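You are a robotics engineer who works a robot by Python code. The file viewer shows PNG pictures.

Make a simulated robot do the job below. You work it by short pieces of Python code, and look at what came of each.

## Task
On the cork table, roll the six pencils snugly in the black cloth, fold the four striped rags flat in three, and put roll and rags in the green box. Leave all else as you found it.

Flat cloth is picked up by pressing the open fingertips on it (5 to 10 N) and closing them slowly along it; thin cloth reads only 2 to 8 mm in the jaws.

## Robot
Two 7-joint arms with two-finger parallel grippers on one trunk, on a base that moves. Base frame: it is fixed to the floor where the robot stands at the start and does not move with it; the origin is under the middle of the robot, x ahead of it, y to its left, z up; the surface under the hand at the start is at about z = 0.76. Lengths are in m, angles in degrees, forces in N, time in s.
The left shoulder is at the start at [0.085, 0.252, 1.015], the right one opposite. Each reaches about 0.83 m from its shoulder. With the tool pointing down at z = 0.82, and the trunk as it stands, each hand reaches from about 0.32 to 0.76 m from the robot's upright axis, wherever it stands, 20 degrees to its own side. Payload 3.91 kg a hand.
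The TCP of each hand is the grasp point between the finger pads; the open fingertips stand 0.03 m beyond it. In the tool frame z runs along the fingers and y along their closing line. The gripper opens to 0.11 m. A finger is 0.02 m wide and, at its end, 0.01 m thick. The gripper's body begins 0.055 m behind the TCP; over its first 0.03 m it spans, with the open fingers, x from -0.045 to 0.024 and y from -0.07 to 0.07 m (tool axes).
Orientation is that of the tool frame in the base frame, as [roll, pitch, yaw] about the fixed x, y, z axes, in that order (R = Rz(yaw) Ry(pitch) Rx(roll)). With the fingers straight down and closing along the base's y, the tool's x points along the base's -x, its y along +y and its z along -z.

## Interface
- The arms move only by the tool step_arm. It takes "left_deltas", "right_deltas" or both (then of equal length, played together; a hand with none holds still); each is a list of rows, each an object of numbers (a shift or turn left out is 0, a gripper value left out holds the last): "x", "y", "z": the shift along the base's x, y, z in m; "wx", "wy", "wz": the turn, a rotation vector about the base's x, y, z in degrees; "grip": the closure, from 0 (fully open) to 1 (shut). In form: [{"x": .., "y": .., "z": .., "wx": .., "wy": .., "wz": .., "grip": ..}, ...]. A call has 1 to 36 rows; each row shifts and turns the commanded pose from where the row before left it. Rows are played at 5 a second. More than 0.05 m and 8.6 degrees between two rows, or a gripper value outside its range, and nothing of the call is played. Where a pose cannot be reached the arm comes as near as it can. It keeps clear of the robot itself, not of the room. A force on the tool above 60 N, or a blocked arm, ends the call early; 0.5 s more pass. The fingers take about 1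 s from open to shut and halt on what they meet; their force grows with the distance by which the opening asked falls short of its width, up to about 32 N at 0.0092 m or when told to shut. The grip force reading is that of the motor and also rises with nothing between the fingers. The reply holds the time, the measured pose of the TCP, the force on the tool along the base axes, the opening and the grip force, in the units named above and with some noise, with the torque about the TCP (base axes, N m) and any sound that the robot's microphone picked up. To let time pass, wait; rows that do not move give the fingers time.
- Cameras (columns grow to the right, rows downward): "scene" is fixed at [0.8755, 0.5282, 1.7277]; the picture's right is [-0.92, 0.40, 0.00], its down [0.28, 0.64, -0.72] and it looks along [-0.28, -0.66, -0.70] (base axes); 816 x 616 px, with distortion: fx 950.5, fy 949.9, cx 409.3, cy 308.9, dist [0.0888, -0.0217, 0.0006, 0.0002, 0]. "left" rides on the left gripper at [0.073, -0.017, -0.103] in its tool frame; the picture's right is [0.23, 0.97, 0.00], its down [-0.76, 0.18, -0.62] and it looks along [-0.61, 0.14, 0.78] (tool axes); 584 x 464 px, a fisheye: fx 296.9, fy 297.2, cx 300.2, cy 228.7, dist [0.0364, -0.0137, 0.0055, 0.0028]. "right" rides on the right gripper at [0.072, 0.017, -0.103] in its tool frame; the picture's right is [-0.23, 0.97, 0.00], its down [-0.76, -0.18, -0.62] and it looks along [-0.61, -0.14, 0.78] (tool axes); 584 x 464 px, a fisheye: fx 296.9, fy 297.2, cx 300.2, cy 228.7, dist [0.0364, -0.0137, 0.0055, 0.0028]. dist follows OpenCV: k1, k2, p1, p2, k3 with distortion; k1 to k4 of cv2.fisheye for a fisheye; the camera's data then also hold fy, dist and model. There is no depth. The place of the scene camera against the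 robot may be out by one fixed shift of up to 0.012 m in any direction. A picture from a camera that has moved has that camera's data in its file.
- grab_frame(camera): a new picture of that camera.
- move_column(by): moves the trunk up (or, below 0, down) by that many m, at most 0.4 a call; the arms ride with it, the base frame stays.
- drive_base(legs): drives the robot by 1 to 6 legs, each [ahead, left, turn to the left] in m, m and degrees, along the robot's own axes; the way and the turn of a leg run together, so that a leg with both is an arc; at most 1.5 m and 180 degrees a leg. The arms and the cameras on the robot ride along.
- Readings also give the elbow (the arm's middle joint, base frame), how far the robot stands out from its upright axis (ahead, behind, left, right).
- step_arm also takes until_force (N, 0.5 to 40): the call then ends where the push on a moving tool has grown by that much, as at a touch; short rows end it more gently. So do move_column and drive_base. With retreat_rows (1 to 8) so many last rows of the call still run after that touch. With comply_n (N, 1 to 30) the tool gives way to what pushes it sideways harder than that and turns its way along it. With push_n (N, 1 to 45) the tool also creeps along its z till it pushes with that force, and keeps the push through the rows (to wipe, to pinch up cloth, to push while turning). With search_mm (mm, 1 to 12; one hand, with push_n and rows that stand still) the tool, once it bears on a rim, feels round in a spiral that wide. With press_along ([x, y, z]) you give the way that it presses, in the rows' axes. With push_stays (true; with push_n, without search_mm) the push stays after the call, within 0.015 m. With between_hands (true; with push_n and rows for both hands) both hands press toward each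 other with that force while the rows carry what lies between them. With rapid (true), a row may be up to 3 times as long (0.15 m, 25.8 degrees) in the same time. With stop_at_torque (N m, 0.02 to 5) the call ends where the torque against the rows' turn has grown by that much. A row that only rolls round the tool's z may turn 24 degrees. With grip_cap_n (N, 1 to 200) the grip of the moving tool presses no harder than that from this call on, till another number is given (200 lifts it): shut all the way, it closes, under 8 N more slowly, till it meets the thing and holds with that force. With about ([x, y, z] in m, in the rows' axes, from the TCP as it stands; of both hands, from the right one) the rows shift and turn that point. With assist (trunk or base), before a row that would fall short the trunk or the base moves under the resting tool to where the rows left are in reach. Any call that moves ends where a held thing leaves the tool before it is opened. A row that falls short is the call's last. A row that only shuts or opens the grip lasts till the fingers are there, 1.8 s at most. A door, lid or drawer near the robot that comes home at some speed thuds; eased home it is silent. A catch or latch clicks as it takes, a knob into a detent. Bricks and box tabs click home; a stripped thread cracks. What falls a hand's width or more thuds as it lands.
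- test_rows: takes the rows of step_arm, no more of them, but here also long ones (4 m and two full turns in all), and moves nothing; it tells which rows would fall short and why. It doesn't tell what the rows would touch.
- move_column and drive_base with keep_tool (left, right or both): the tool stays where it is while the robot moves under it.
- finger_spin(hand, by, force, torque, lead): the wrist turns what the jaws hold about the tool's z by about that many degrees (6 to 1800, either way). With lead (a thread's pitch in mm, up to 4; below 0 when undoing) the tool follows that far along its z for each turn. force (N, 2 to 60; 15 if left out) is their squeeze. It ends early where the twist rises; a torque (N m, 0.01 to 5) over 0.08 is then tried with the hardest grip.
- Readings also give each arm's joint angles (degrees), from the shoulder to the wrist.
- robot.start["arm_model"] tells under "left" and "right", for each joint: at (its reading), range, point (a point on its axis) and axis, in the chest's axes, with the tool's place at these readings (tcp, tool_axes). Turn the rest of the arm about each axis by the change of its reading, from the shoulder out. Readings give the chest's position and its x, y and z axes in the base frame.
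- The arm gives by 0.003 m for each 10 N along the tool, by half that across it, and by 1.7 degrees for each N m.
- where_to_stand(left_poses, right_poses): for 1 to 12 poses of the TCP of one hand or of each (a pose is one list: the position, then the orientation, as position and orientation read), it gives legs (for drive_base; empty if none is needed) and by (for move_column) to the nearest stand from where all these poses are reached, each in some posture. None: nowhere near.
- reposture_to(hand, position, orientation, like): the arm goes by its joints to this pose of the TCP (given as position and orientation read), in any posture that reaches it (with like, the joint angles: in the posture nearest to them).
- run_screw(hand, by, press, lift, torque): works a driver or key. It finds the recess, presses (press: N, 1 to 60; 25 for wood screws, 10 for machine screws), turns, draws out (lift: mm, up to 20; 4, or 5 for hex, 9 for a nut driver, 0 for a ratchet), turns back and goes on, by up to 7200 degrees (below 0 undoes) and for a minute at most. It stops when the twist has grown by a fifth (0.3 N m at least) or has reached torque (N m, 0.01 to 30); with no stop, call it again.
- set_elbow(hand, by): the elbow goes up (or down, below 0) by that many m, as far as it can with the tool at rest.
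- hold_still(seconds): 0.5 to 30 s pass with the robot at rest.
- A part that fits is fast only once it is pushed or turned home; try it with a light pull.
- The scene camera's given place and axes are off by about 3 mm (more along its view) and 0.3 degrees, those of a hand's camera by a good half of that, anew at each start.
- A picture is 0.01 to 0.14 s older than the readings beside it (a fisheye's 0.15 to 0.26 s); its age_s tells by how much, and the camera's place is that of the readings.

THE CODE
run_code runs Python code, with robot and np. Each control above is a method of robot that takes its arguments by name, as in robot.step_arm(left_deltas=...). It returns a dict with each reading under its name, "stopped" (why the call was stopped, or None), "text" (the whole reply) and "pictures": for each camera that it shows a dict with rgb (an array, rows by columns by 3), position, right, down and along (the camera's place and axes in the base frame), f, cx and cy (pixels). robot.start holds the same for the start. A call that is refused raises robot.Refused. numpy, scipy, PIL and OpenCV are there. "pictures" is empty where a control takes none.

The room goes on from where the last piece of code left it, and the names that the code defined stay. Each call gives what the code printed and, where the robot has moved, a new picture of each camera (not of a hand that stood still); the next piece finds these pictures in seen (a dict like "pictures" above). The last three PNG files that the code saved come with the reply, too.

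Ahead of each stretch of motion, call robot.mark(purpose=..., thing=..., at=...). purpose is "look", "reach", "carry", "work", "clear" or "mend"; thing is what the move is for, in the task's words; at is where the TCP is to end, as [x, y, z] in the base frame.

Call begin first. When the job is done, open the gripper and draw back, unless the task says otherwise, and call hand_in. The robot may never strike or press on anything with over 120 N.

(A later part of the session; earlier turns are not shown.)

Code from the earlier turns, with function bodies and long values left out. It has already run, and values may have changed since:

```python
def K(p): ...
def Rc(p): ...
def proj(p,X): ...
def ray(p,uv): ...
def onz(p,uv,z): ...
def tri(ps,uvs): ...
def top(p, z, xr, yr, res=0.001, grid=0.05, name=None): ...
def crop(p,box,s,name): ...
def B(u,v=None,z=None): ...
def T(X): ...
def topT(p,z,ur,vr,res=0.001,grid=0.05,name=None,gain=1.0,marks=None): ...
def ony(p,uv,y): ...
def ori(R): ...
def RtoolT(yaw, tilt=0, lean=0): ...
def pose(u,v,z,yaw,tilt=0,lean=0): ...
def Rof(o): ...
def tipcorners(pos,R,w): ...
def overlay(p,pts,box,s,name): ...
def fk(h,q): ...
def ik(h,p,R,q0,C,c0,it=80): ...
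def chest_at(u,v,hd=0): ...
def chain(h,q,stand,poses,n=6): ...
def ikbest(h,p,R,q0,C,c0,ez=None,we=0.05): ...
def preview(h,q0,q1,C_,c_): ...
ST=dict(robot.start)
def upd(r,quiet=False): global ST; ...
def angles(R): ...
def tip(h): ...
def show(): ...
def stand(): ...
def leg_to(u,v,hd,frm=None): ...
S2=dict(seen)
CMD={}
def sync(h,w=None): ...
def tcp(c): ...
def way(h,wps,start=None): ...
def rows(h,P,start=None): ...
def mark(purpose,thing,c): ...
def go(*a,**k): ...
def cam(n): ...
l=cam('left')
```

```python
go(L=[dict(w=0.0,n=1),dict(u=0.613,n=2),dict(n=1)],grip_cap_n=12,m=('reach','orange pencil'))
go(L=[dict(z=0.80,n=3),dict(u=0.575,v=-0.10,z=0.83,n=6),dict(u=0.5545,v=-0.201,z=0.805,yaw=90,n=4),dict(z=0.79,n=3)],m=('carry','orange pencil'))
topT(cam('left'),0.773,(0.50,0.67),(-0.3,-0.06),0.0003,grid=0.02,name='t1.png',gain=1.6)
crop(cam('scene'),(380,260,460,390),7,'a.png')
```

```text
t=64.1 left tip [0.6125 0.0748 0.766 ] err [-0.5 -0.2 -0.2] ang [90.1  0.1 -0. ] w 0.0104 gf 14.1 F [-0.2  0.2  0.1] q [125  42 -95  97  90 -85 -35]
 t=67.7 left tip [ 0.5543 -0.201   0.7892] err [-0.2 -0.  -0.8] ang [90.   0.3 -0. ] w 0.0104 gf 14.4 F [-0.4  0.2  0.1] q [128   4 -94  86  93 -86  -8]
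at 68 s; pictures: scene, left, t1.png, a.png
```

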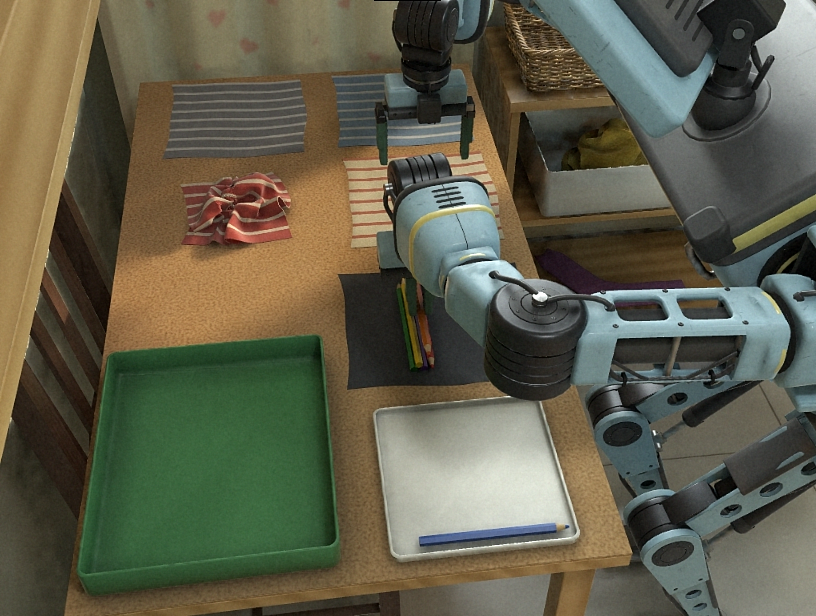

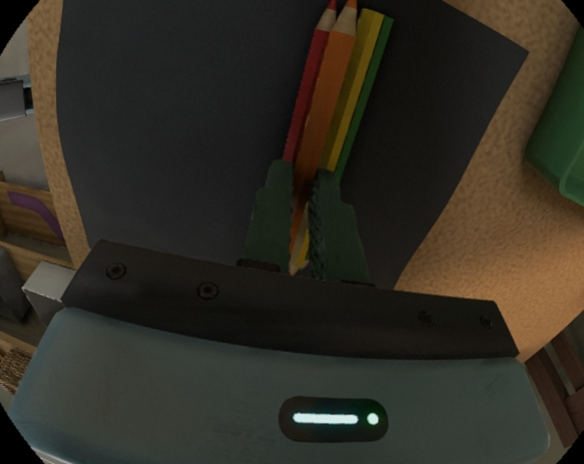

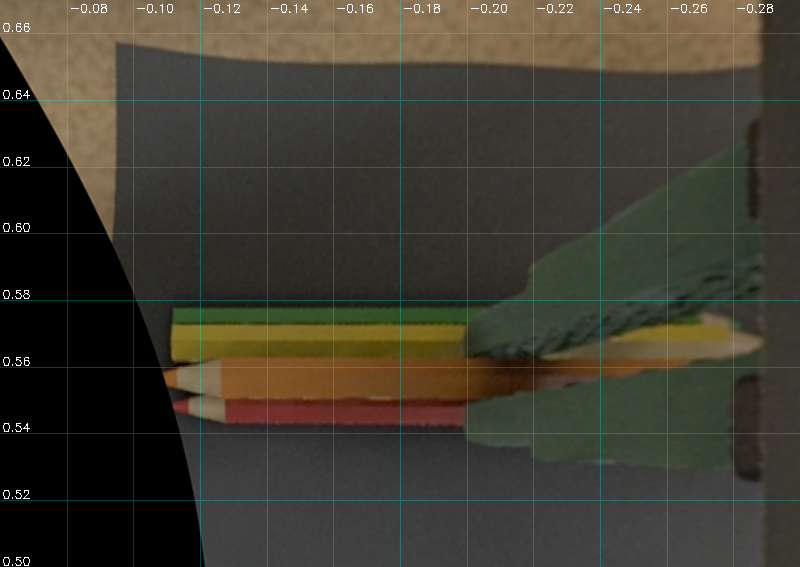

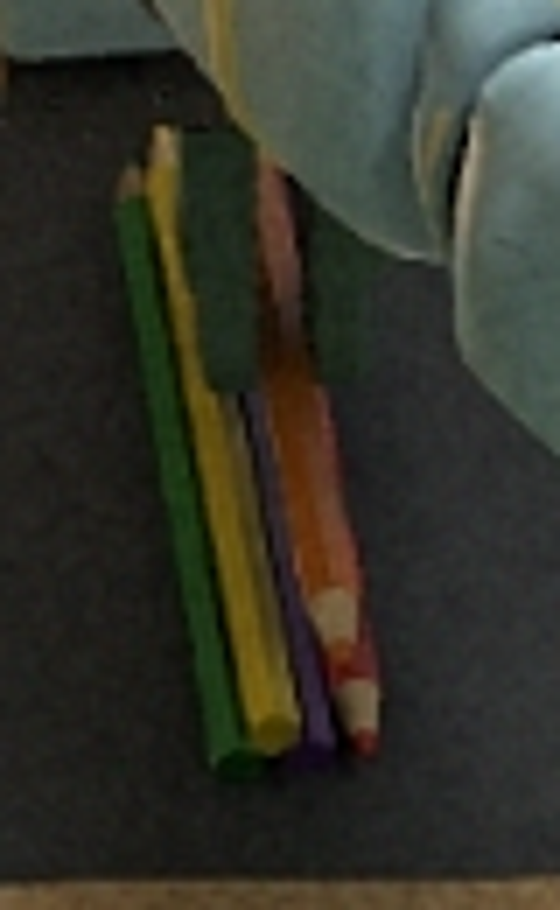

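```python
go(L=[dict(u=0.5552,z=0.7818,n=3)],m=('carry','orange pencil'))
go(L=[dict(w=0.0155,n=1),dict(n=1)],m=('clear','orange pencil'))
go(L=[dict(z=0.81,n=2),dict(u=0.53,v=0.0,z=0.83,yaw=135,w=0.022,n=7),dict(u=0.516,v=0.149,z=0.80,yaw=180.5,n=7),dict(z=0.782,n=3)],m=('reach','blue pencil'))
l=cam('left')
topT(l,0.772,(0.42,0.63),(0.10,0.2),0.00022,grid=0.01,name='t1.png',gain=1.3)
crop(cam('scene'),(380,260,460,390),7,'a.png')
```

```text
t=68.7 left tip [ 0.5551 -0.201   0.7815] err [-0.1 -0.  -0.3] ang [90.   0.3 -0. ] w 0.0104 gf 14.4 F [-0.3  0.1 -0.2] q [127   4 -95  86  92 -86  -9]
 t=69.5 left tip [ 0.555  -0.2009  0.7815] err [-0.2  0.1 -0.3] ang [90.   0.3 -0. ] w 0.0156 gf 0.1 F [-0.2  0.  -0.1] q [127   4 -95  86  92 -86  -9]
 t=73.7 left tip [0.5157 0.1489 0.782 ] err [-0.3 -0.1  0. ] ang [-179.8    0.     0.1] w 0.0216 gf 0.0 F [-0.2 -0.2  0.2] q [130  63 -98 120  90 -86  56]
at 74 s; pictures: scene, left, t1.png, a.png
```

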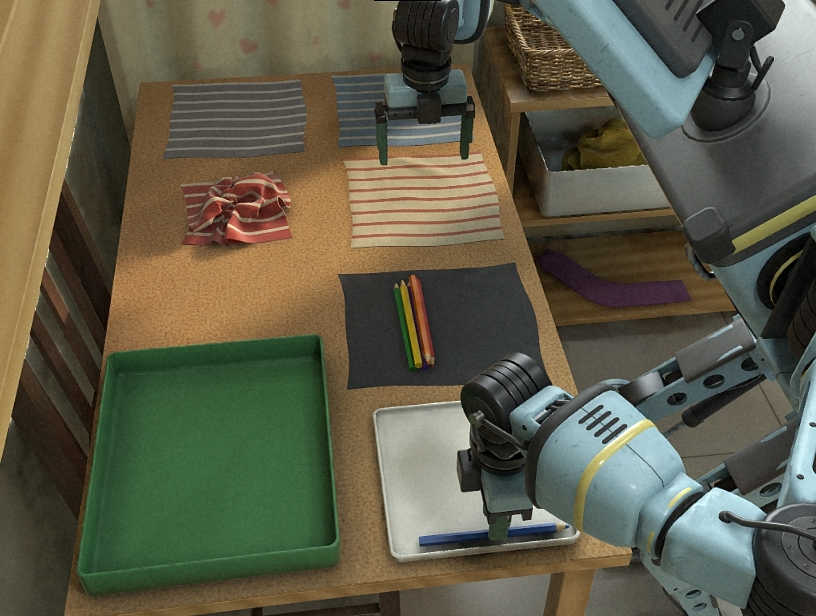

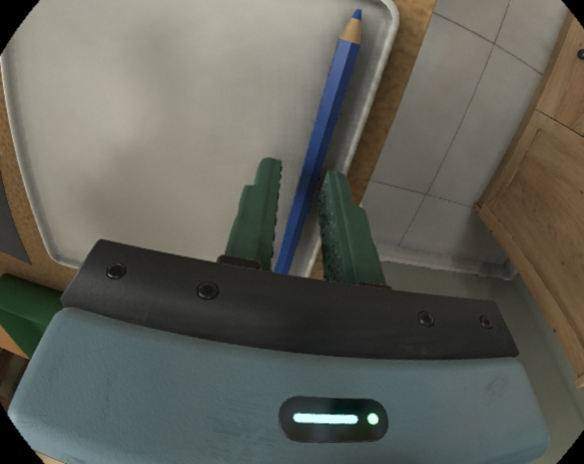

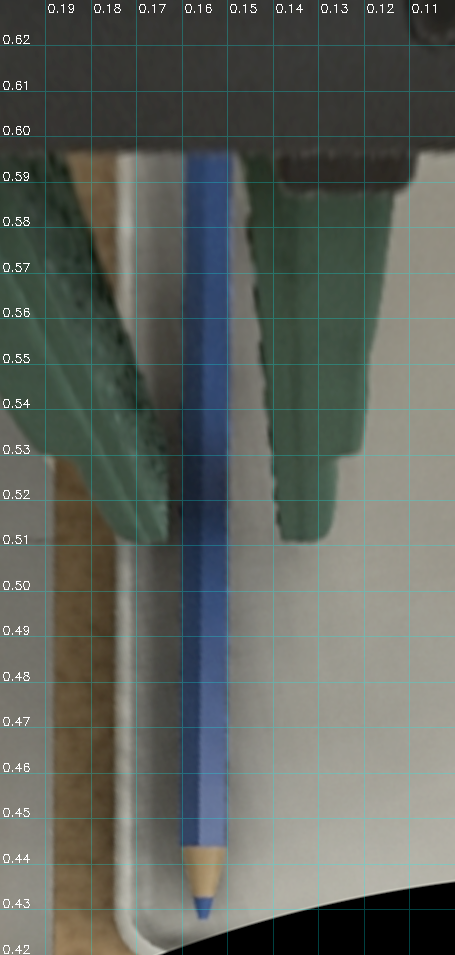

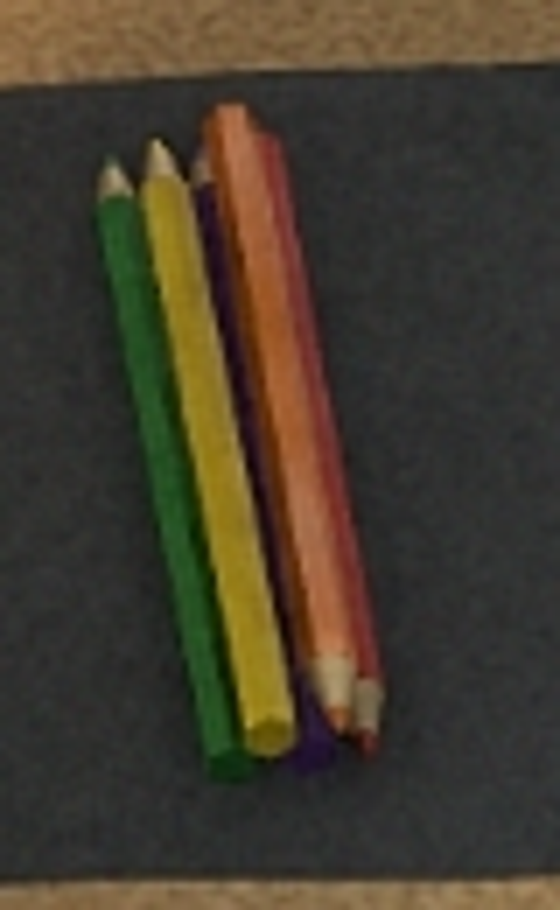

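```python
r=go(L=[dict(v=0.148,z=0.775,n=2),dict(v=0.1468,z=0.771,n=2),dict(v=0.1455,z=0.7664,n=2)],m=('reach','blue pencil'),until_force=5)
if not r['stopped']:
    go(L=[dict(w=0.0,n=1),dict(v=0.1475,n=2),dict(n=1)],grip_cap_n=12)
    go(L=[dict(z=0.805,n=3),dict(u=0.535,v=-0.02,z=0.835,yaw=135,n=7),dict(u=0.562,v=-0.201,z=0.81,yaw=90,n=7),dict(z=0.793,n=3)],m=('carry','blue pencil'))
    topT(cam('left'),0.776,(0.50,0.67),(-0.3,-0.06),0.0003,grid=0.02,name='t1.png',gain=1.6)
```

```text
t=75.2 left tip [0.5163 0.1454 0.7663] err [ 0.3 -0.1 -0.1] ang [-179.9    0.     0.1] w 0.0216 gf 0.1 F [-0.4  0.3  0.1] q [128  62 -99 120  88 -84  57]
 t=77.0 left tip [0.5153 0.1474 0.7663] err [-0.7 -0.1 -0.1] ang [-179.9    0.     0.1] w 0.0104 gf 12.9 F [-0.3  0.   0. ] q [128  63 -99 120  88 -84  57]
 t=81.4 left tip [ 0.5619 -0.2003  0.7926] err [-0.1  0.7 -0.4] ang [90.1  0.2 -0.1] w 0.0104 gf 13.4 F [-0.1 -0.  -0.3] q [128   4 -94  85  94 -86 -10]
at 81 s; pictures: scene, left, t1.png
```

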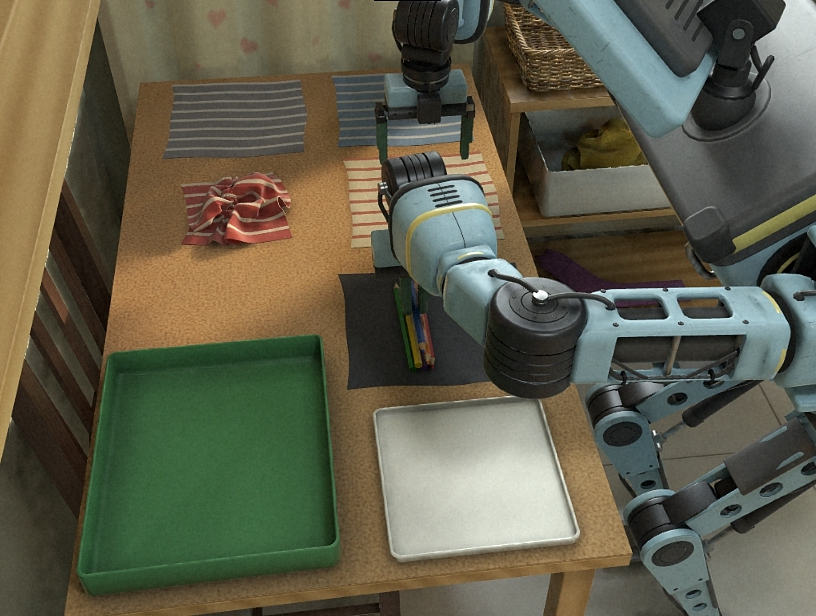

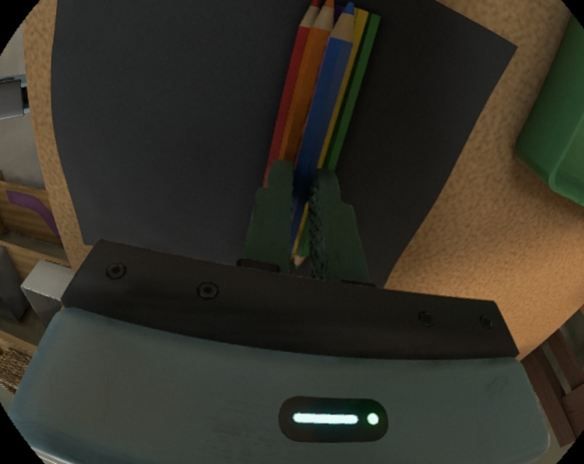

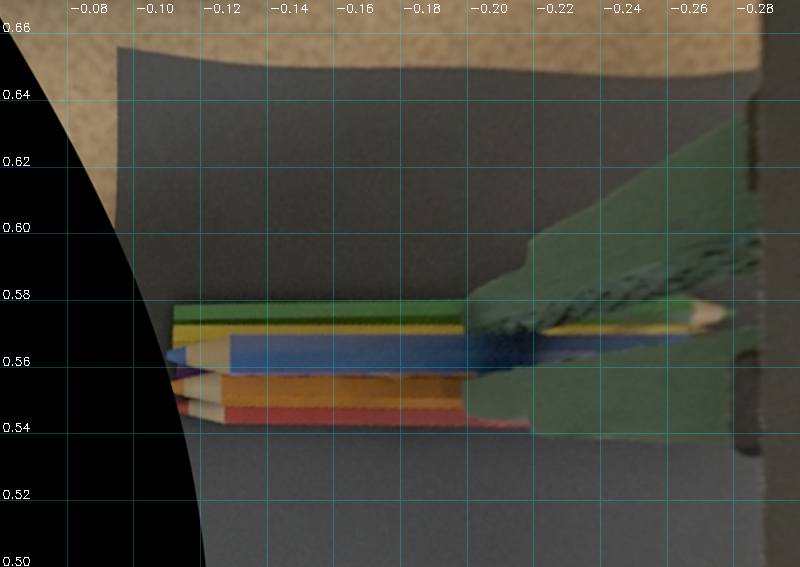

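```python
go(L=[dict(u=0.5607,v=-0.202,z=0.7822,n=3)],m=('carry','blue pencil'))
go(L=[dict(w=0.0155,n=1),dict(n=1)],m=('clear','blue pencil'))
sync('right')
Lw=[dict(z=0.812,n=3),dict(u=0.625,v=-0.145,z=0.815,w=0.03,n=5),dict(u=0.640,v=-0.138,z=0.785,n=4)]
Rw=[dict(u=0.55,v=-0.39,z=0.875,w=0.08,n=3),dict(u=0.625,v=-0.29,z=0.82,w=0.03,yaw=-90,tilt=0,lean=0,n=5),dict(u=0.638,v=-0.278,z=0.785,n=4)]
go(L=Lw,R=Rw,test=True)
crop(S2['right'],(0,10,130,210),6,'a.png')
```

```text
t=82.3 left tip [ 0.5605 -0.2022  0.782 ] err [-0.2 -0.2 -0.2] ang [90.1  0.2 -0.1] w 0.0104 gf 13.0 F [-0.2 -0.1  0.2] q [127   4 -94  85  92 -86  -9]
 t=83.1 left tip [ 0.5605 -0.2022  0.782 ] err [-0.2 -0.2 -0.2] ang [89.6  0.2 -0.1] w 0.0156 gf 0.0 F [-0.2 -0.1 -0.1] q [127   4 -94  85  92 -86 -10]
every row is in reach
at 83 s; pictures: scene, left, a.png
```

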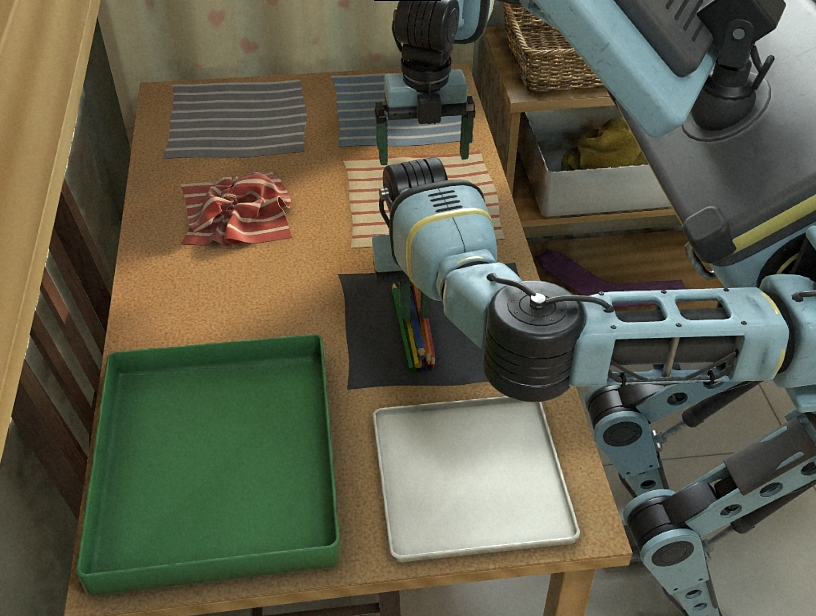

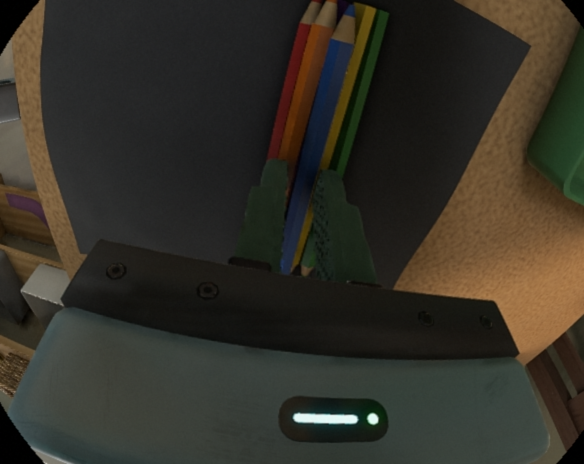

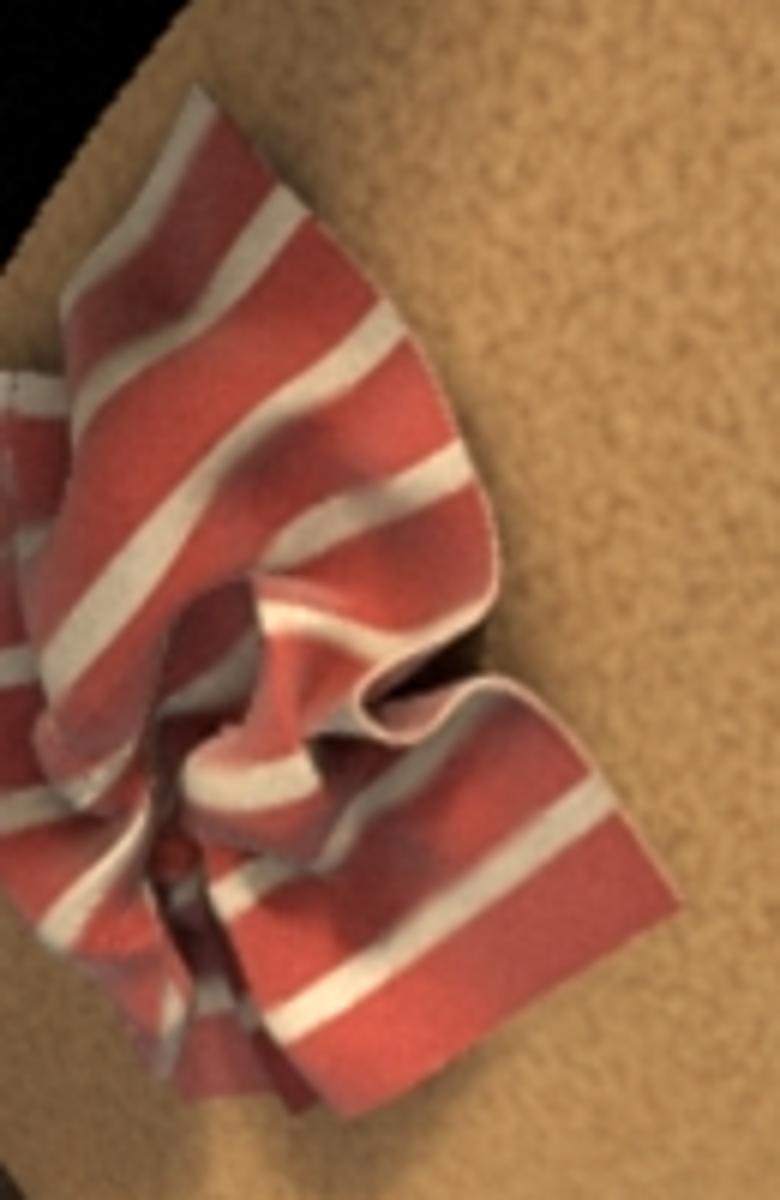

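```python
go(L=Lw,R=Rw,m=('reach','black cloth'))
topT(cam('left'),0.762,(0.52,0.70),(-0.26,-0.04),0.00025,grid=0.01,name='t1.png',gain=1.6)
topT(cam('right'),0.762,(0.52,0.70),(-0.38,-0.16),0.00025,grid=0.01,name='t2.png',gain=1.6)
```

```text
t=86.0 left tip [ 0.6399 -0.1378  0.7844] err [-0.1  0.2 -0.6] ang [89.9  0.1 -0.1] w 0.0286 gf 0.1 F [-0.4  0.2  0.1] q [126   9 -94  74  93 -87 -26]
 t=86.0 right tip [ 0.6381 -0.2781  0.7849] err [ 0.1 -0.1 -0.1] ang [-90.1   0.2  -0.2] w 0.0304 gf 0.1 F [ 0.  -0.1  0.1] q [128  28 -96  88  93 -86 -30]
at 86 s; pictures: scene, right, left, t1.png, t2.png
```

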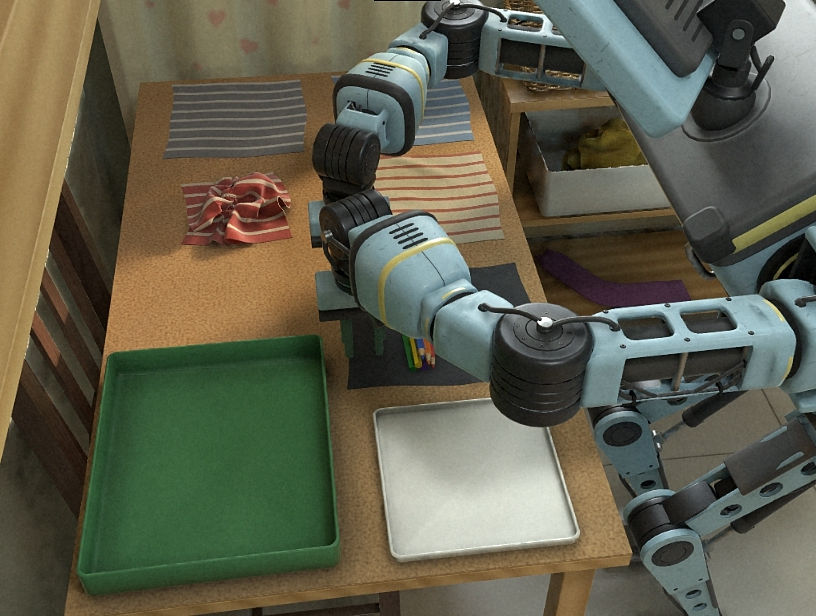

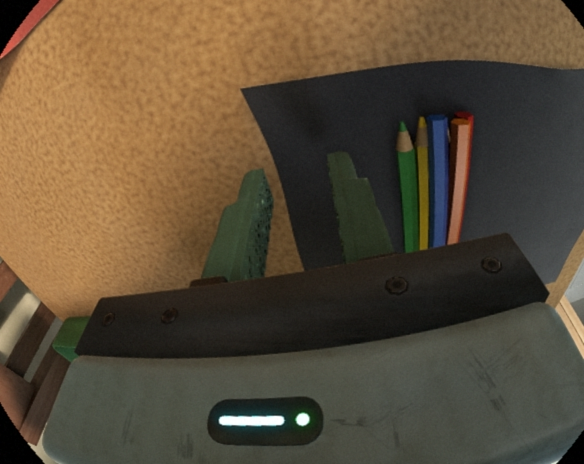

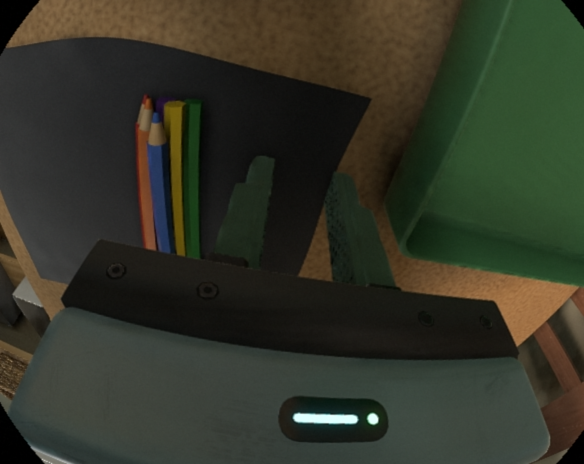

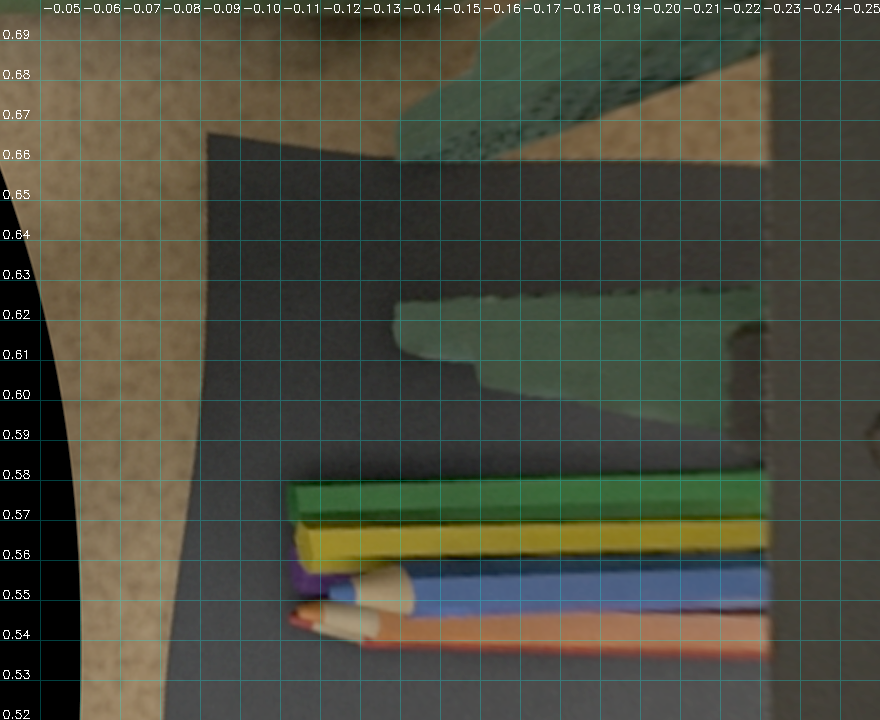

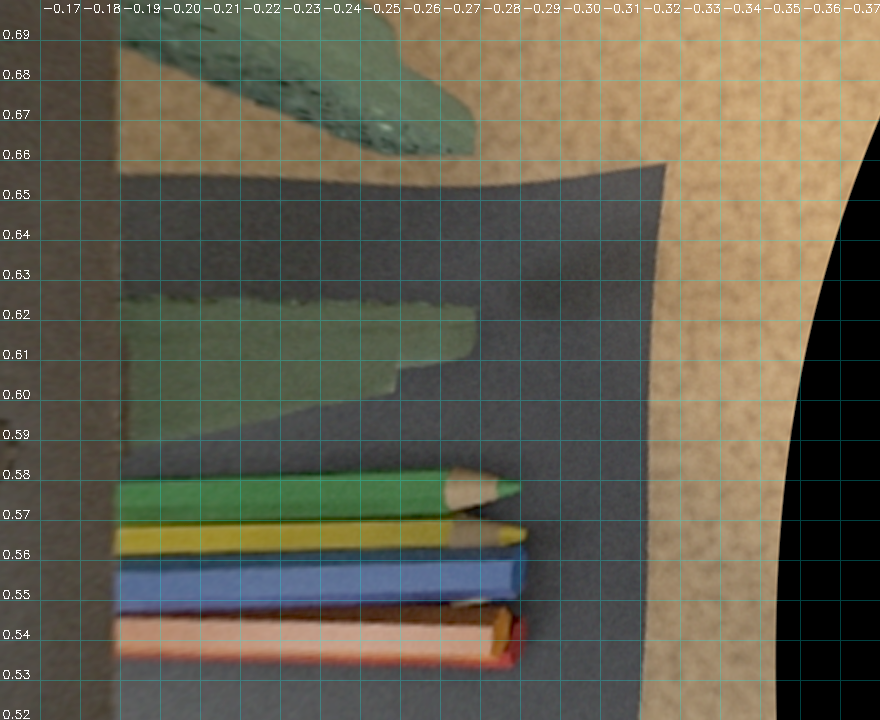

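```python
go(L=[dict(u=0.643,z=0.765,n=4)],R=[dict(u=0.637,z=0.765,n=4)],m=('reach','black cloth'))
go(L=[dict(n=6)],R=[dict(n=6)],push_n=7,grip_cap_n=200)
print(ST['left_ft_torque'],ST['right_ft_torque'])
```

```text
t=87.2 left tip [ 0.643  -0.1376  0.7645] err [-0.   0.4 -0.5] ang [89.9  0.1 -0.1] w 0.0286 gf 0.0 F [-0.5  0.1 -0.1] q [124   8 -95  72  91 -85 -26]
 t=87.2 right tip [ 0.6372 -0.2775  0.7647] err [ 0.2  0.5 -0.3] ang [-90.1   0.2  -0.2] w 0.0304 gf 0.0 F [ 0.  -0.1  0.1] q [126  28 -96  88  91 -84 -30]
 t=88.6 left tip [ 0.6432 -0.1378  0.7629] err [0. 0. 0.] ang [90.  -0.3 -0.1] w 0.0283 gf 0.1 F [-1.   1.1  7.5] q [124   8 -95  72  91 -85 -26]
 t=88.6 right tip [ 0.6368 -0.2774  0.7591] err [0. 0. 0.] ang [-90.1   0.   -0.2] w 0.0304 gf 0.4 F [-0.6 -1.1  7.4] q [125  28 -96  88  90 -84 -29]
[-0.01, -0.16, 0.02] [-0.06, 0.07, 0.01]
at 89 s; pictures: scene, right, left
```

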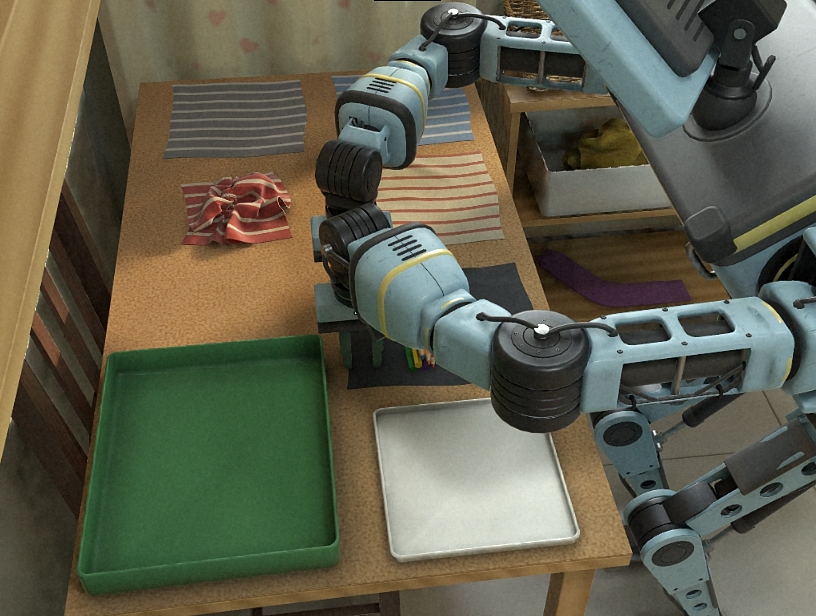

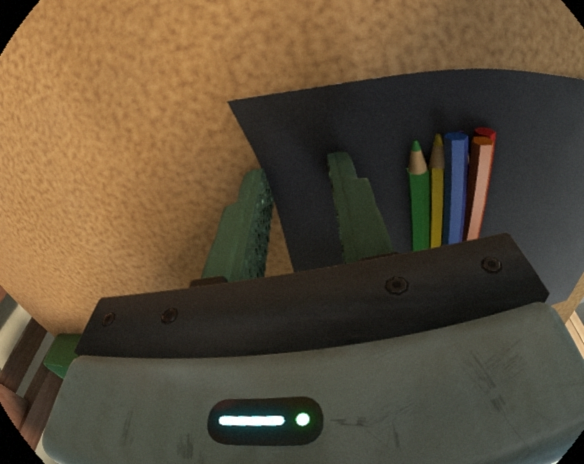

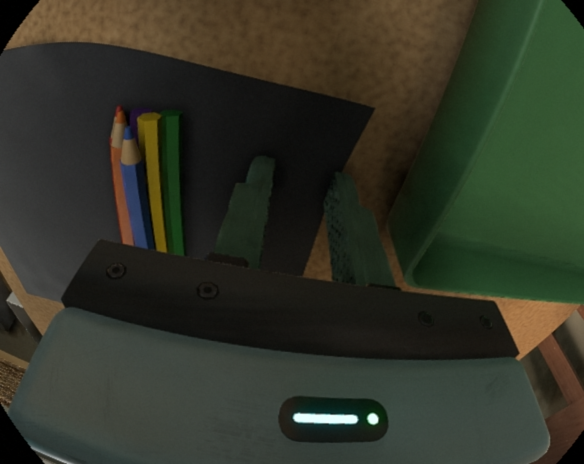

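```python
mark('reach','black cloth',CMD['left'])
def lin(h,n,**d):
    c=CMD[h].copy(); e=way(h,[dict(n=1,**d)])[-1]
    return np.array([c+(e-c)*k/n for k in range(1,n+1)]+[e,e])
go(L=lin('left',9,w=0.0,du=-0.005),R=lin('right',9,w=0.0,du=-0.005),push_n=7)
crop({'rgb':(255*(cam('left')['rgb']/255.)**0.55).astype(np.uint8)},(100,40,440,290),3.2,'a.png')
crop({'rgb':(255*(cam('right')['rgb']/255.)**0.55).astype(np.uint8)},(180,40,520,290),3.2,'b.png')
```

```text
t=97.6 left tip [ 0.6387 -0.138   0.7629] err [0. 0. 0.] ang [89.6 -0.5 -0.3] w 0.0000 gf 24.8 F [ 1.5 -1.3  7.1] q [124   9 -94  74  90 -85 -26]
 t=97.6 right tip [ 0.6334 -0.277   0.7591] err [0. 0. 0.] ang [-89.9  -0.1   0.3] w 0.0073 gf 15.9 F [1.2 1.7 6.8] q [125  28 -96  89  90 -84 -29]
at 98 s; pictures: scene, right, left, a.png, b.png
```

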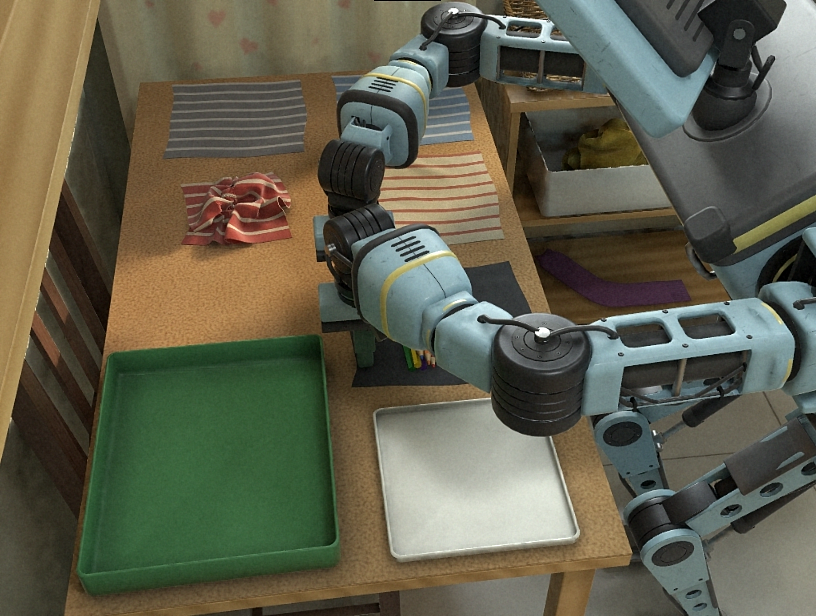

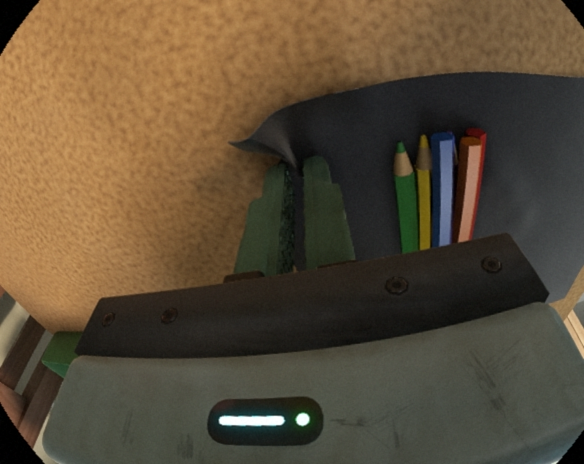

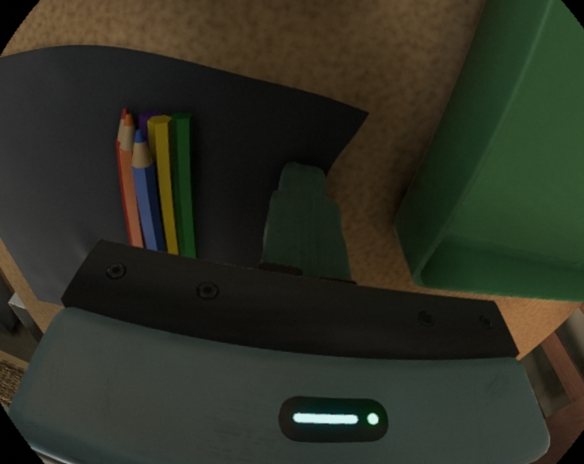

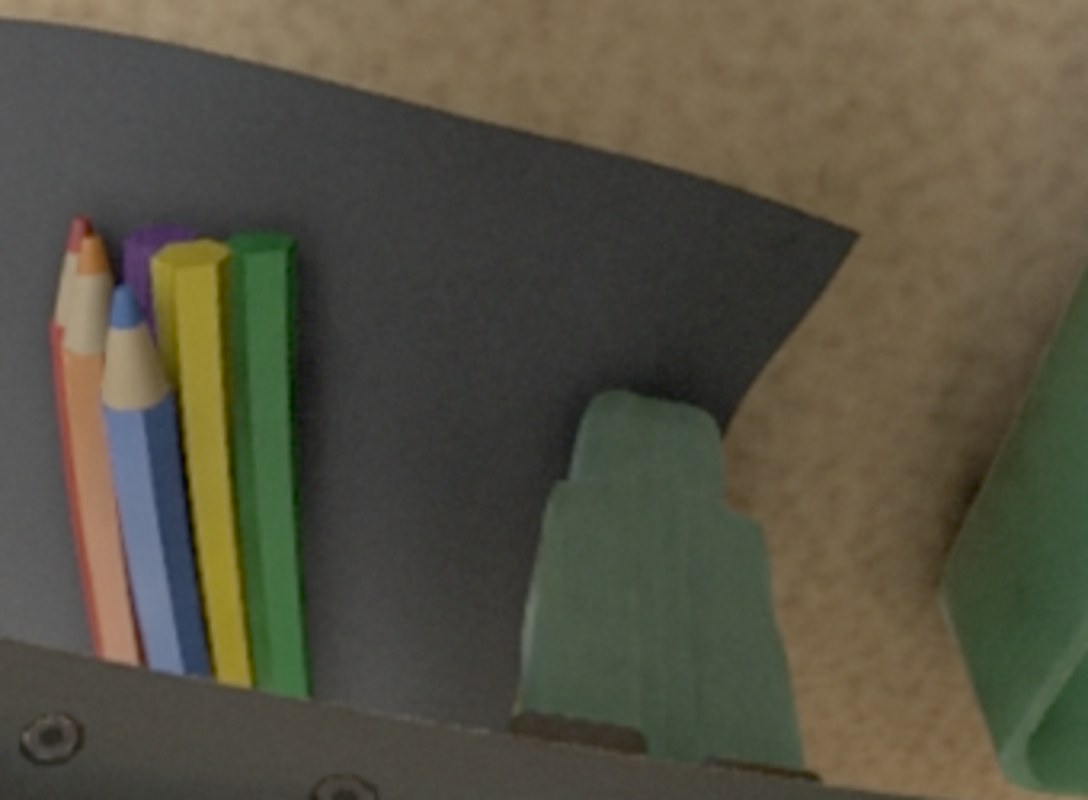

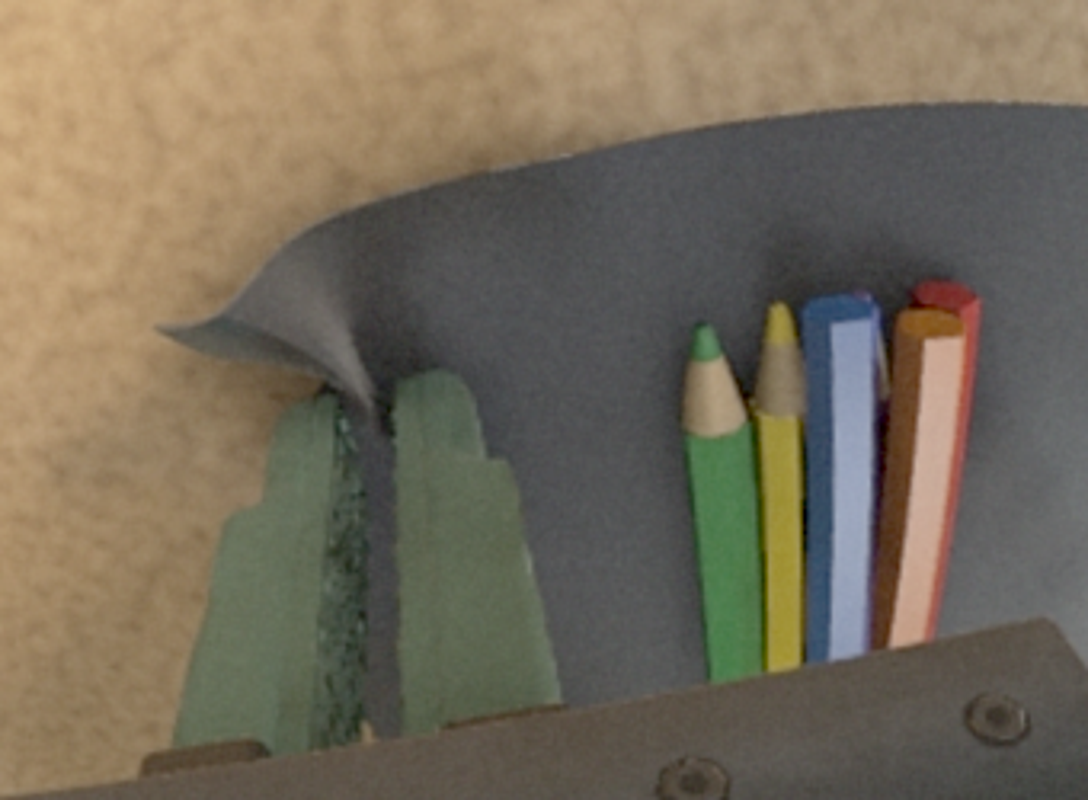

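```python
print(ST['left_ft_torque'],ST['right_ft_torque'])
go(L=[dict(z=0.770,tilt=-1.0,lean=0,yaw=90,n=2),dict(u=0.636,w=0.03,n=2),dict(n=1)],m=('mend','black cloth'))
show()
topT(cam('left'),0.763,(0.52,0.70),(-0.26,-0.04),0.00025,grid=0.01,name='t1.png',gain=1.6)
```

```text
[-0.06, -0.06, 0.0] [0.01, -0.08, 0.04]
 t=99.2 left tip [ 0.6351 -0.137   0.7672] err [-0.9  1.  -2.8] ang [90.3 -0.6  0. ] w 0.0299 gf 0.0 F [-0.3  0.  -0.2] q [125   9 -94  76  90 -86 -24]
 t=99.2 left tip [ 0.6351 -0.137   0.7672] ang [90.3 -0.6  0. ] w 0.0299 gf 0.0 F [-0.3  0.  -0.2] q [125   9 -94  76  90 -86 -24] el [0.48 0.13 1.01]
 t=99.2 right tip [ 0.6335 -0.277   0.7591] ang [-89.9  -0.1   0.2] w 0.0073 gf 15.1 F [1.  1.4 7.1] q [125  28 -96  89  90 -84 -29] el [ 0.46 -0.53  1.01]
at 99 s; pictures: scene, left, t1.png
```

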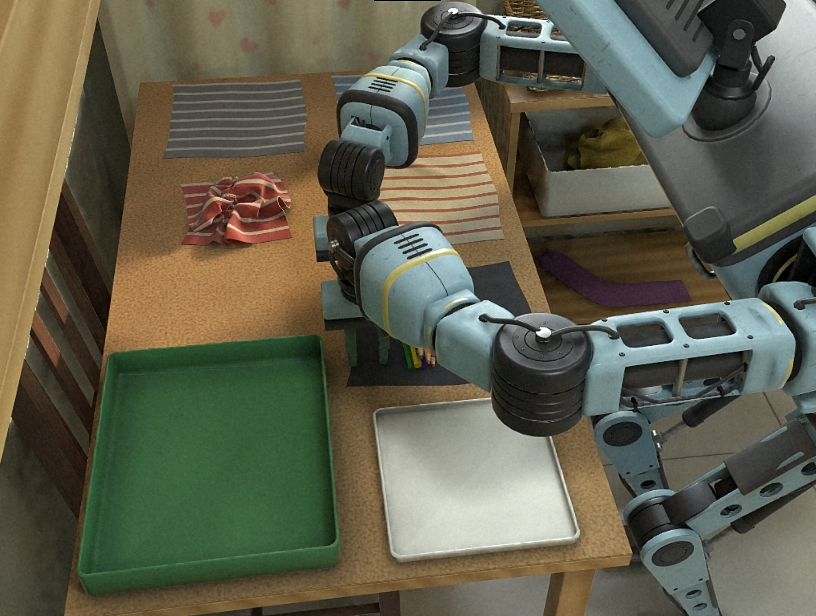

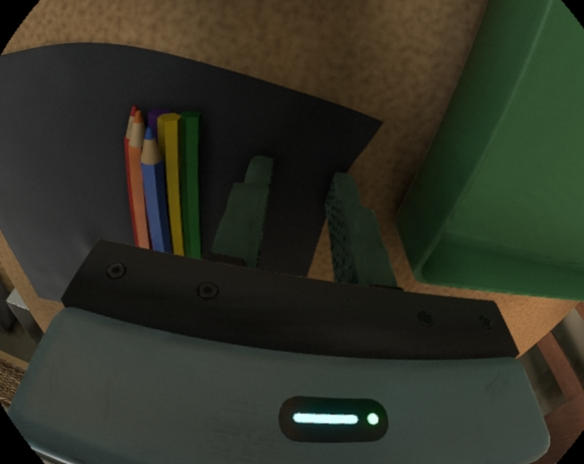

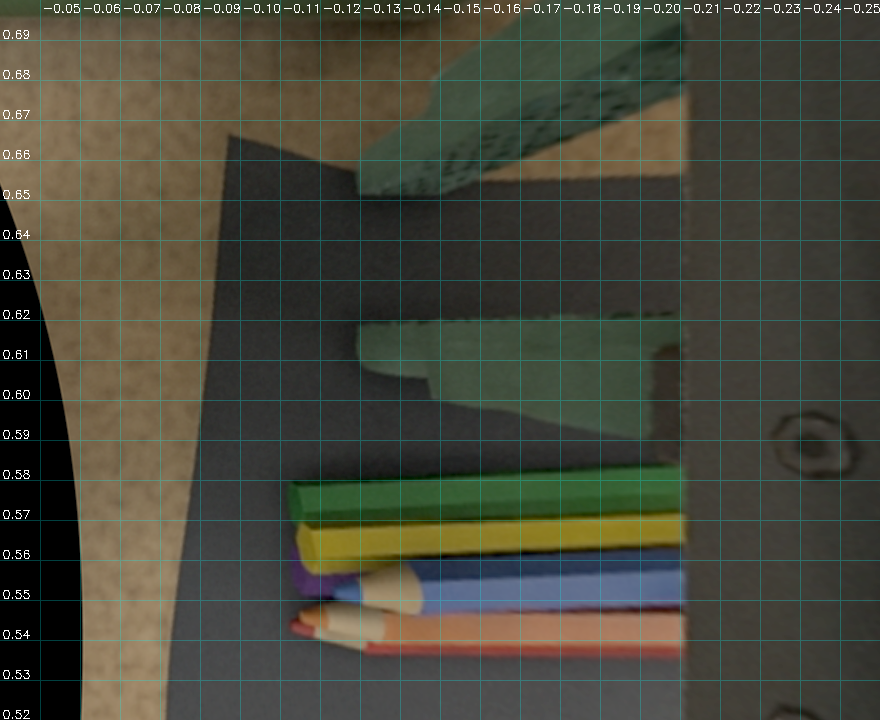

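```python
sync('left')
T0={'left':np.array(ST['left_ft_torque'])}; F0={'left':np.array(ST['left_force'])}
def cop(h):
    f=T(np.array(ST[h+'_force'])-F0[h]); t=T(np.array(ST[h+'_ft_torque'])-T0[h])
    # contact at z=-0.03 under the TCP: centre of pressure (u, v) in mm
    return np.round(1000*np.array([(-0.03*f[0]-t[1])/f[2],(t[0]-0.03*f[1])/f[2]]),1)
go(L=[dict(u=0.634,z=0.7645,n=2),dict(n=4)],push_n=7,m=('mend','black cloth'))
print(T0,ST['left_ft_torque'],cop('left'))
```

```text
t=100.6 left tip [ 0.6345 -0.1372  0.763 ] err [0. 0. 0.] ang [90.3 -0.6 -0.1] w 0.0299 gf 0.1 F [0.5 0.5 5.3] q [124   9 -94  76  90 -85 -24]
{'left': array([-0.01, -0.03,  0.  ])} [-0.01, -0.03, 0.0] [-4.4 -2.4]
at 101 s; pictures: scene, left
```

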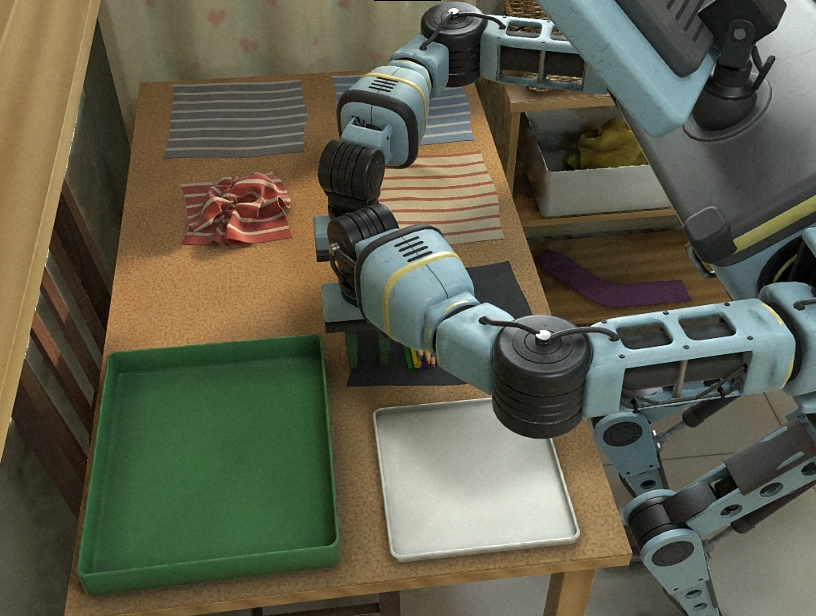

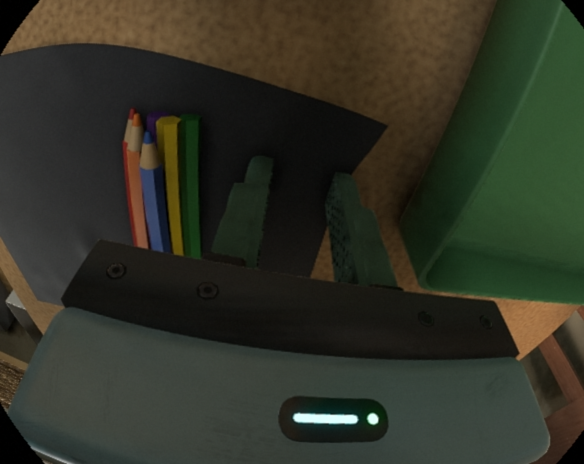

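```python
go(L=lin('left',6,w=0.0),push_n=7,m=('mend','black cloth'))
show()
def bright(p,g=0.55): return {'rgb':(255*(p['rgb']/255.)**g).astype(np.uint8)}
crop(bright(cam('left')),(100,40,440,290),3.2,'a.png')
```

```text
t=103.6 left tip [ 0.634  -0.1386  0.7627] err [0. 0. 0.] ang [90.4 -0.6  0.1] w 0.0018 gf 32.0 F [-0.1 -1.5  6.9] q [124   9 -94  75  90 -85 -24]
 t=103.6 left tip [ 0.634  -0.1386  0.7627] ang [90.4 -0.6  0.1] w 0.0018 gf 32.0 F [-0.1 -1.5  6.9] q [124   9 -94  75  90 -85 -24] el [0.48 0.13 1.01]
 t=103.6 right tip [ 0.6333 -0.2769  0.7591] ang [-89.9  -0.1   0.3] w 0.0073 gf 14.9 F [1.1 1.8 6.6] q [125  28 -96  89  90 -84 -29] el [ 0.46 -0.53  1.01]
at 104 s; pictures: scene, left, a.png
```

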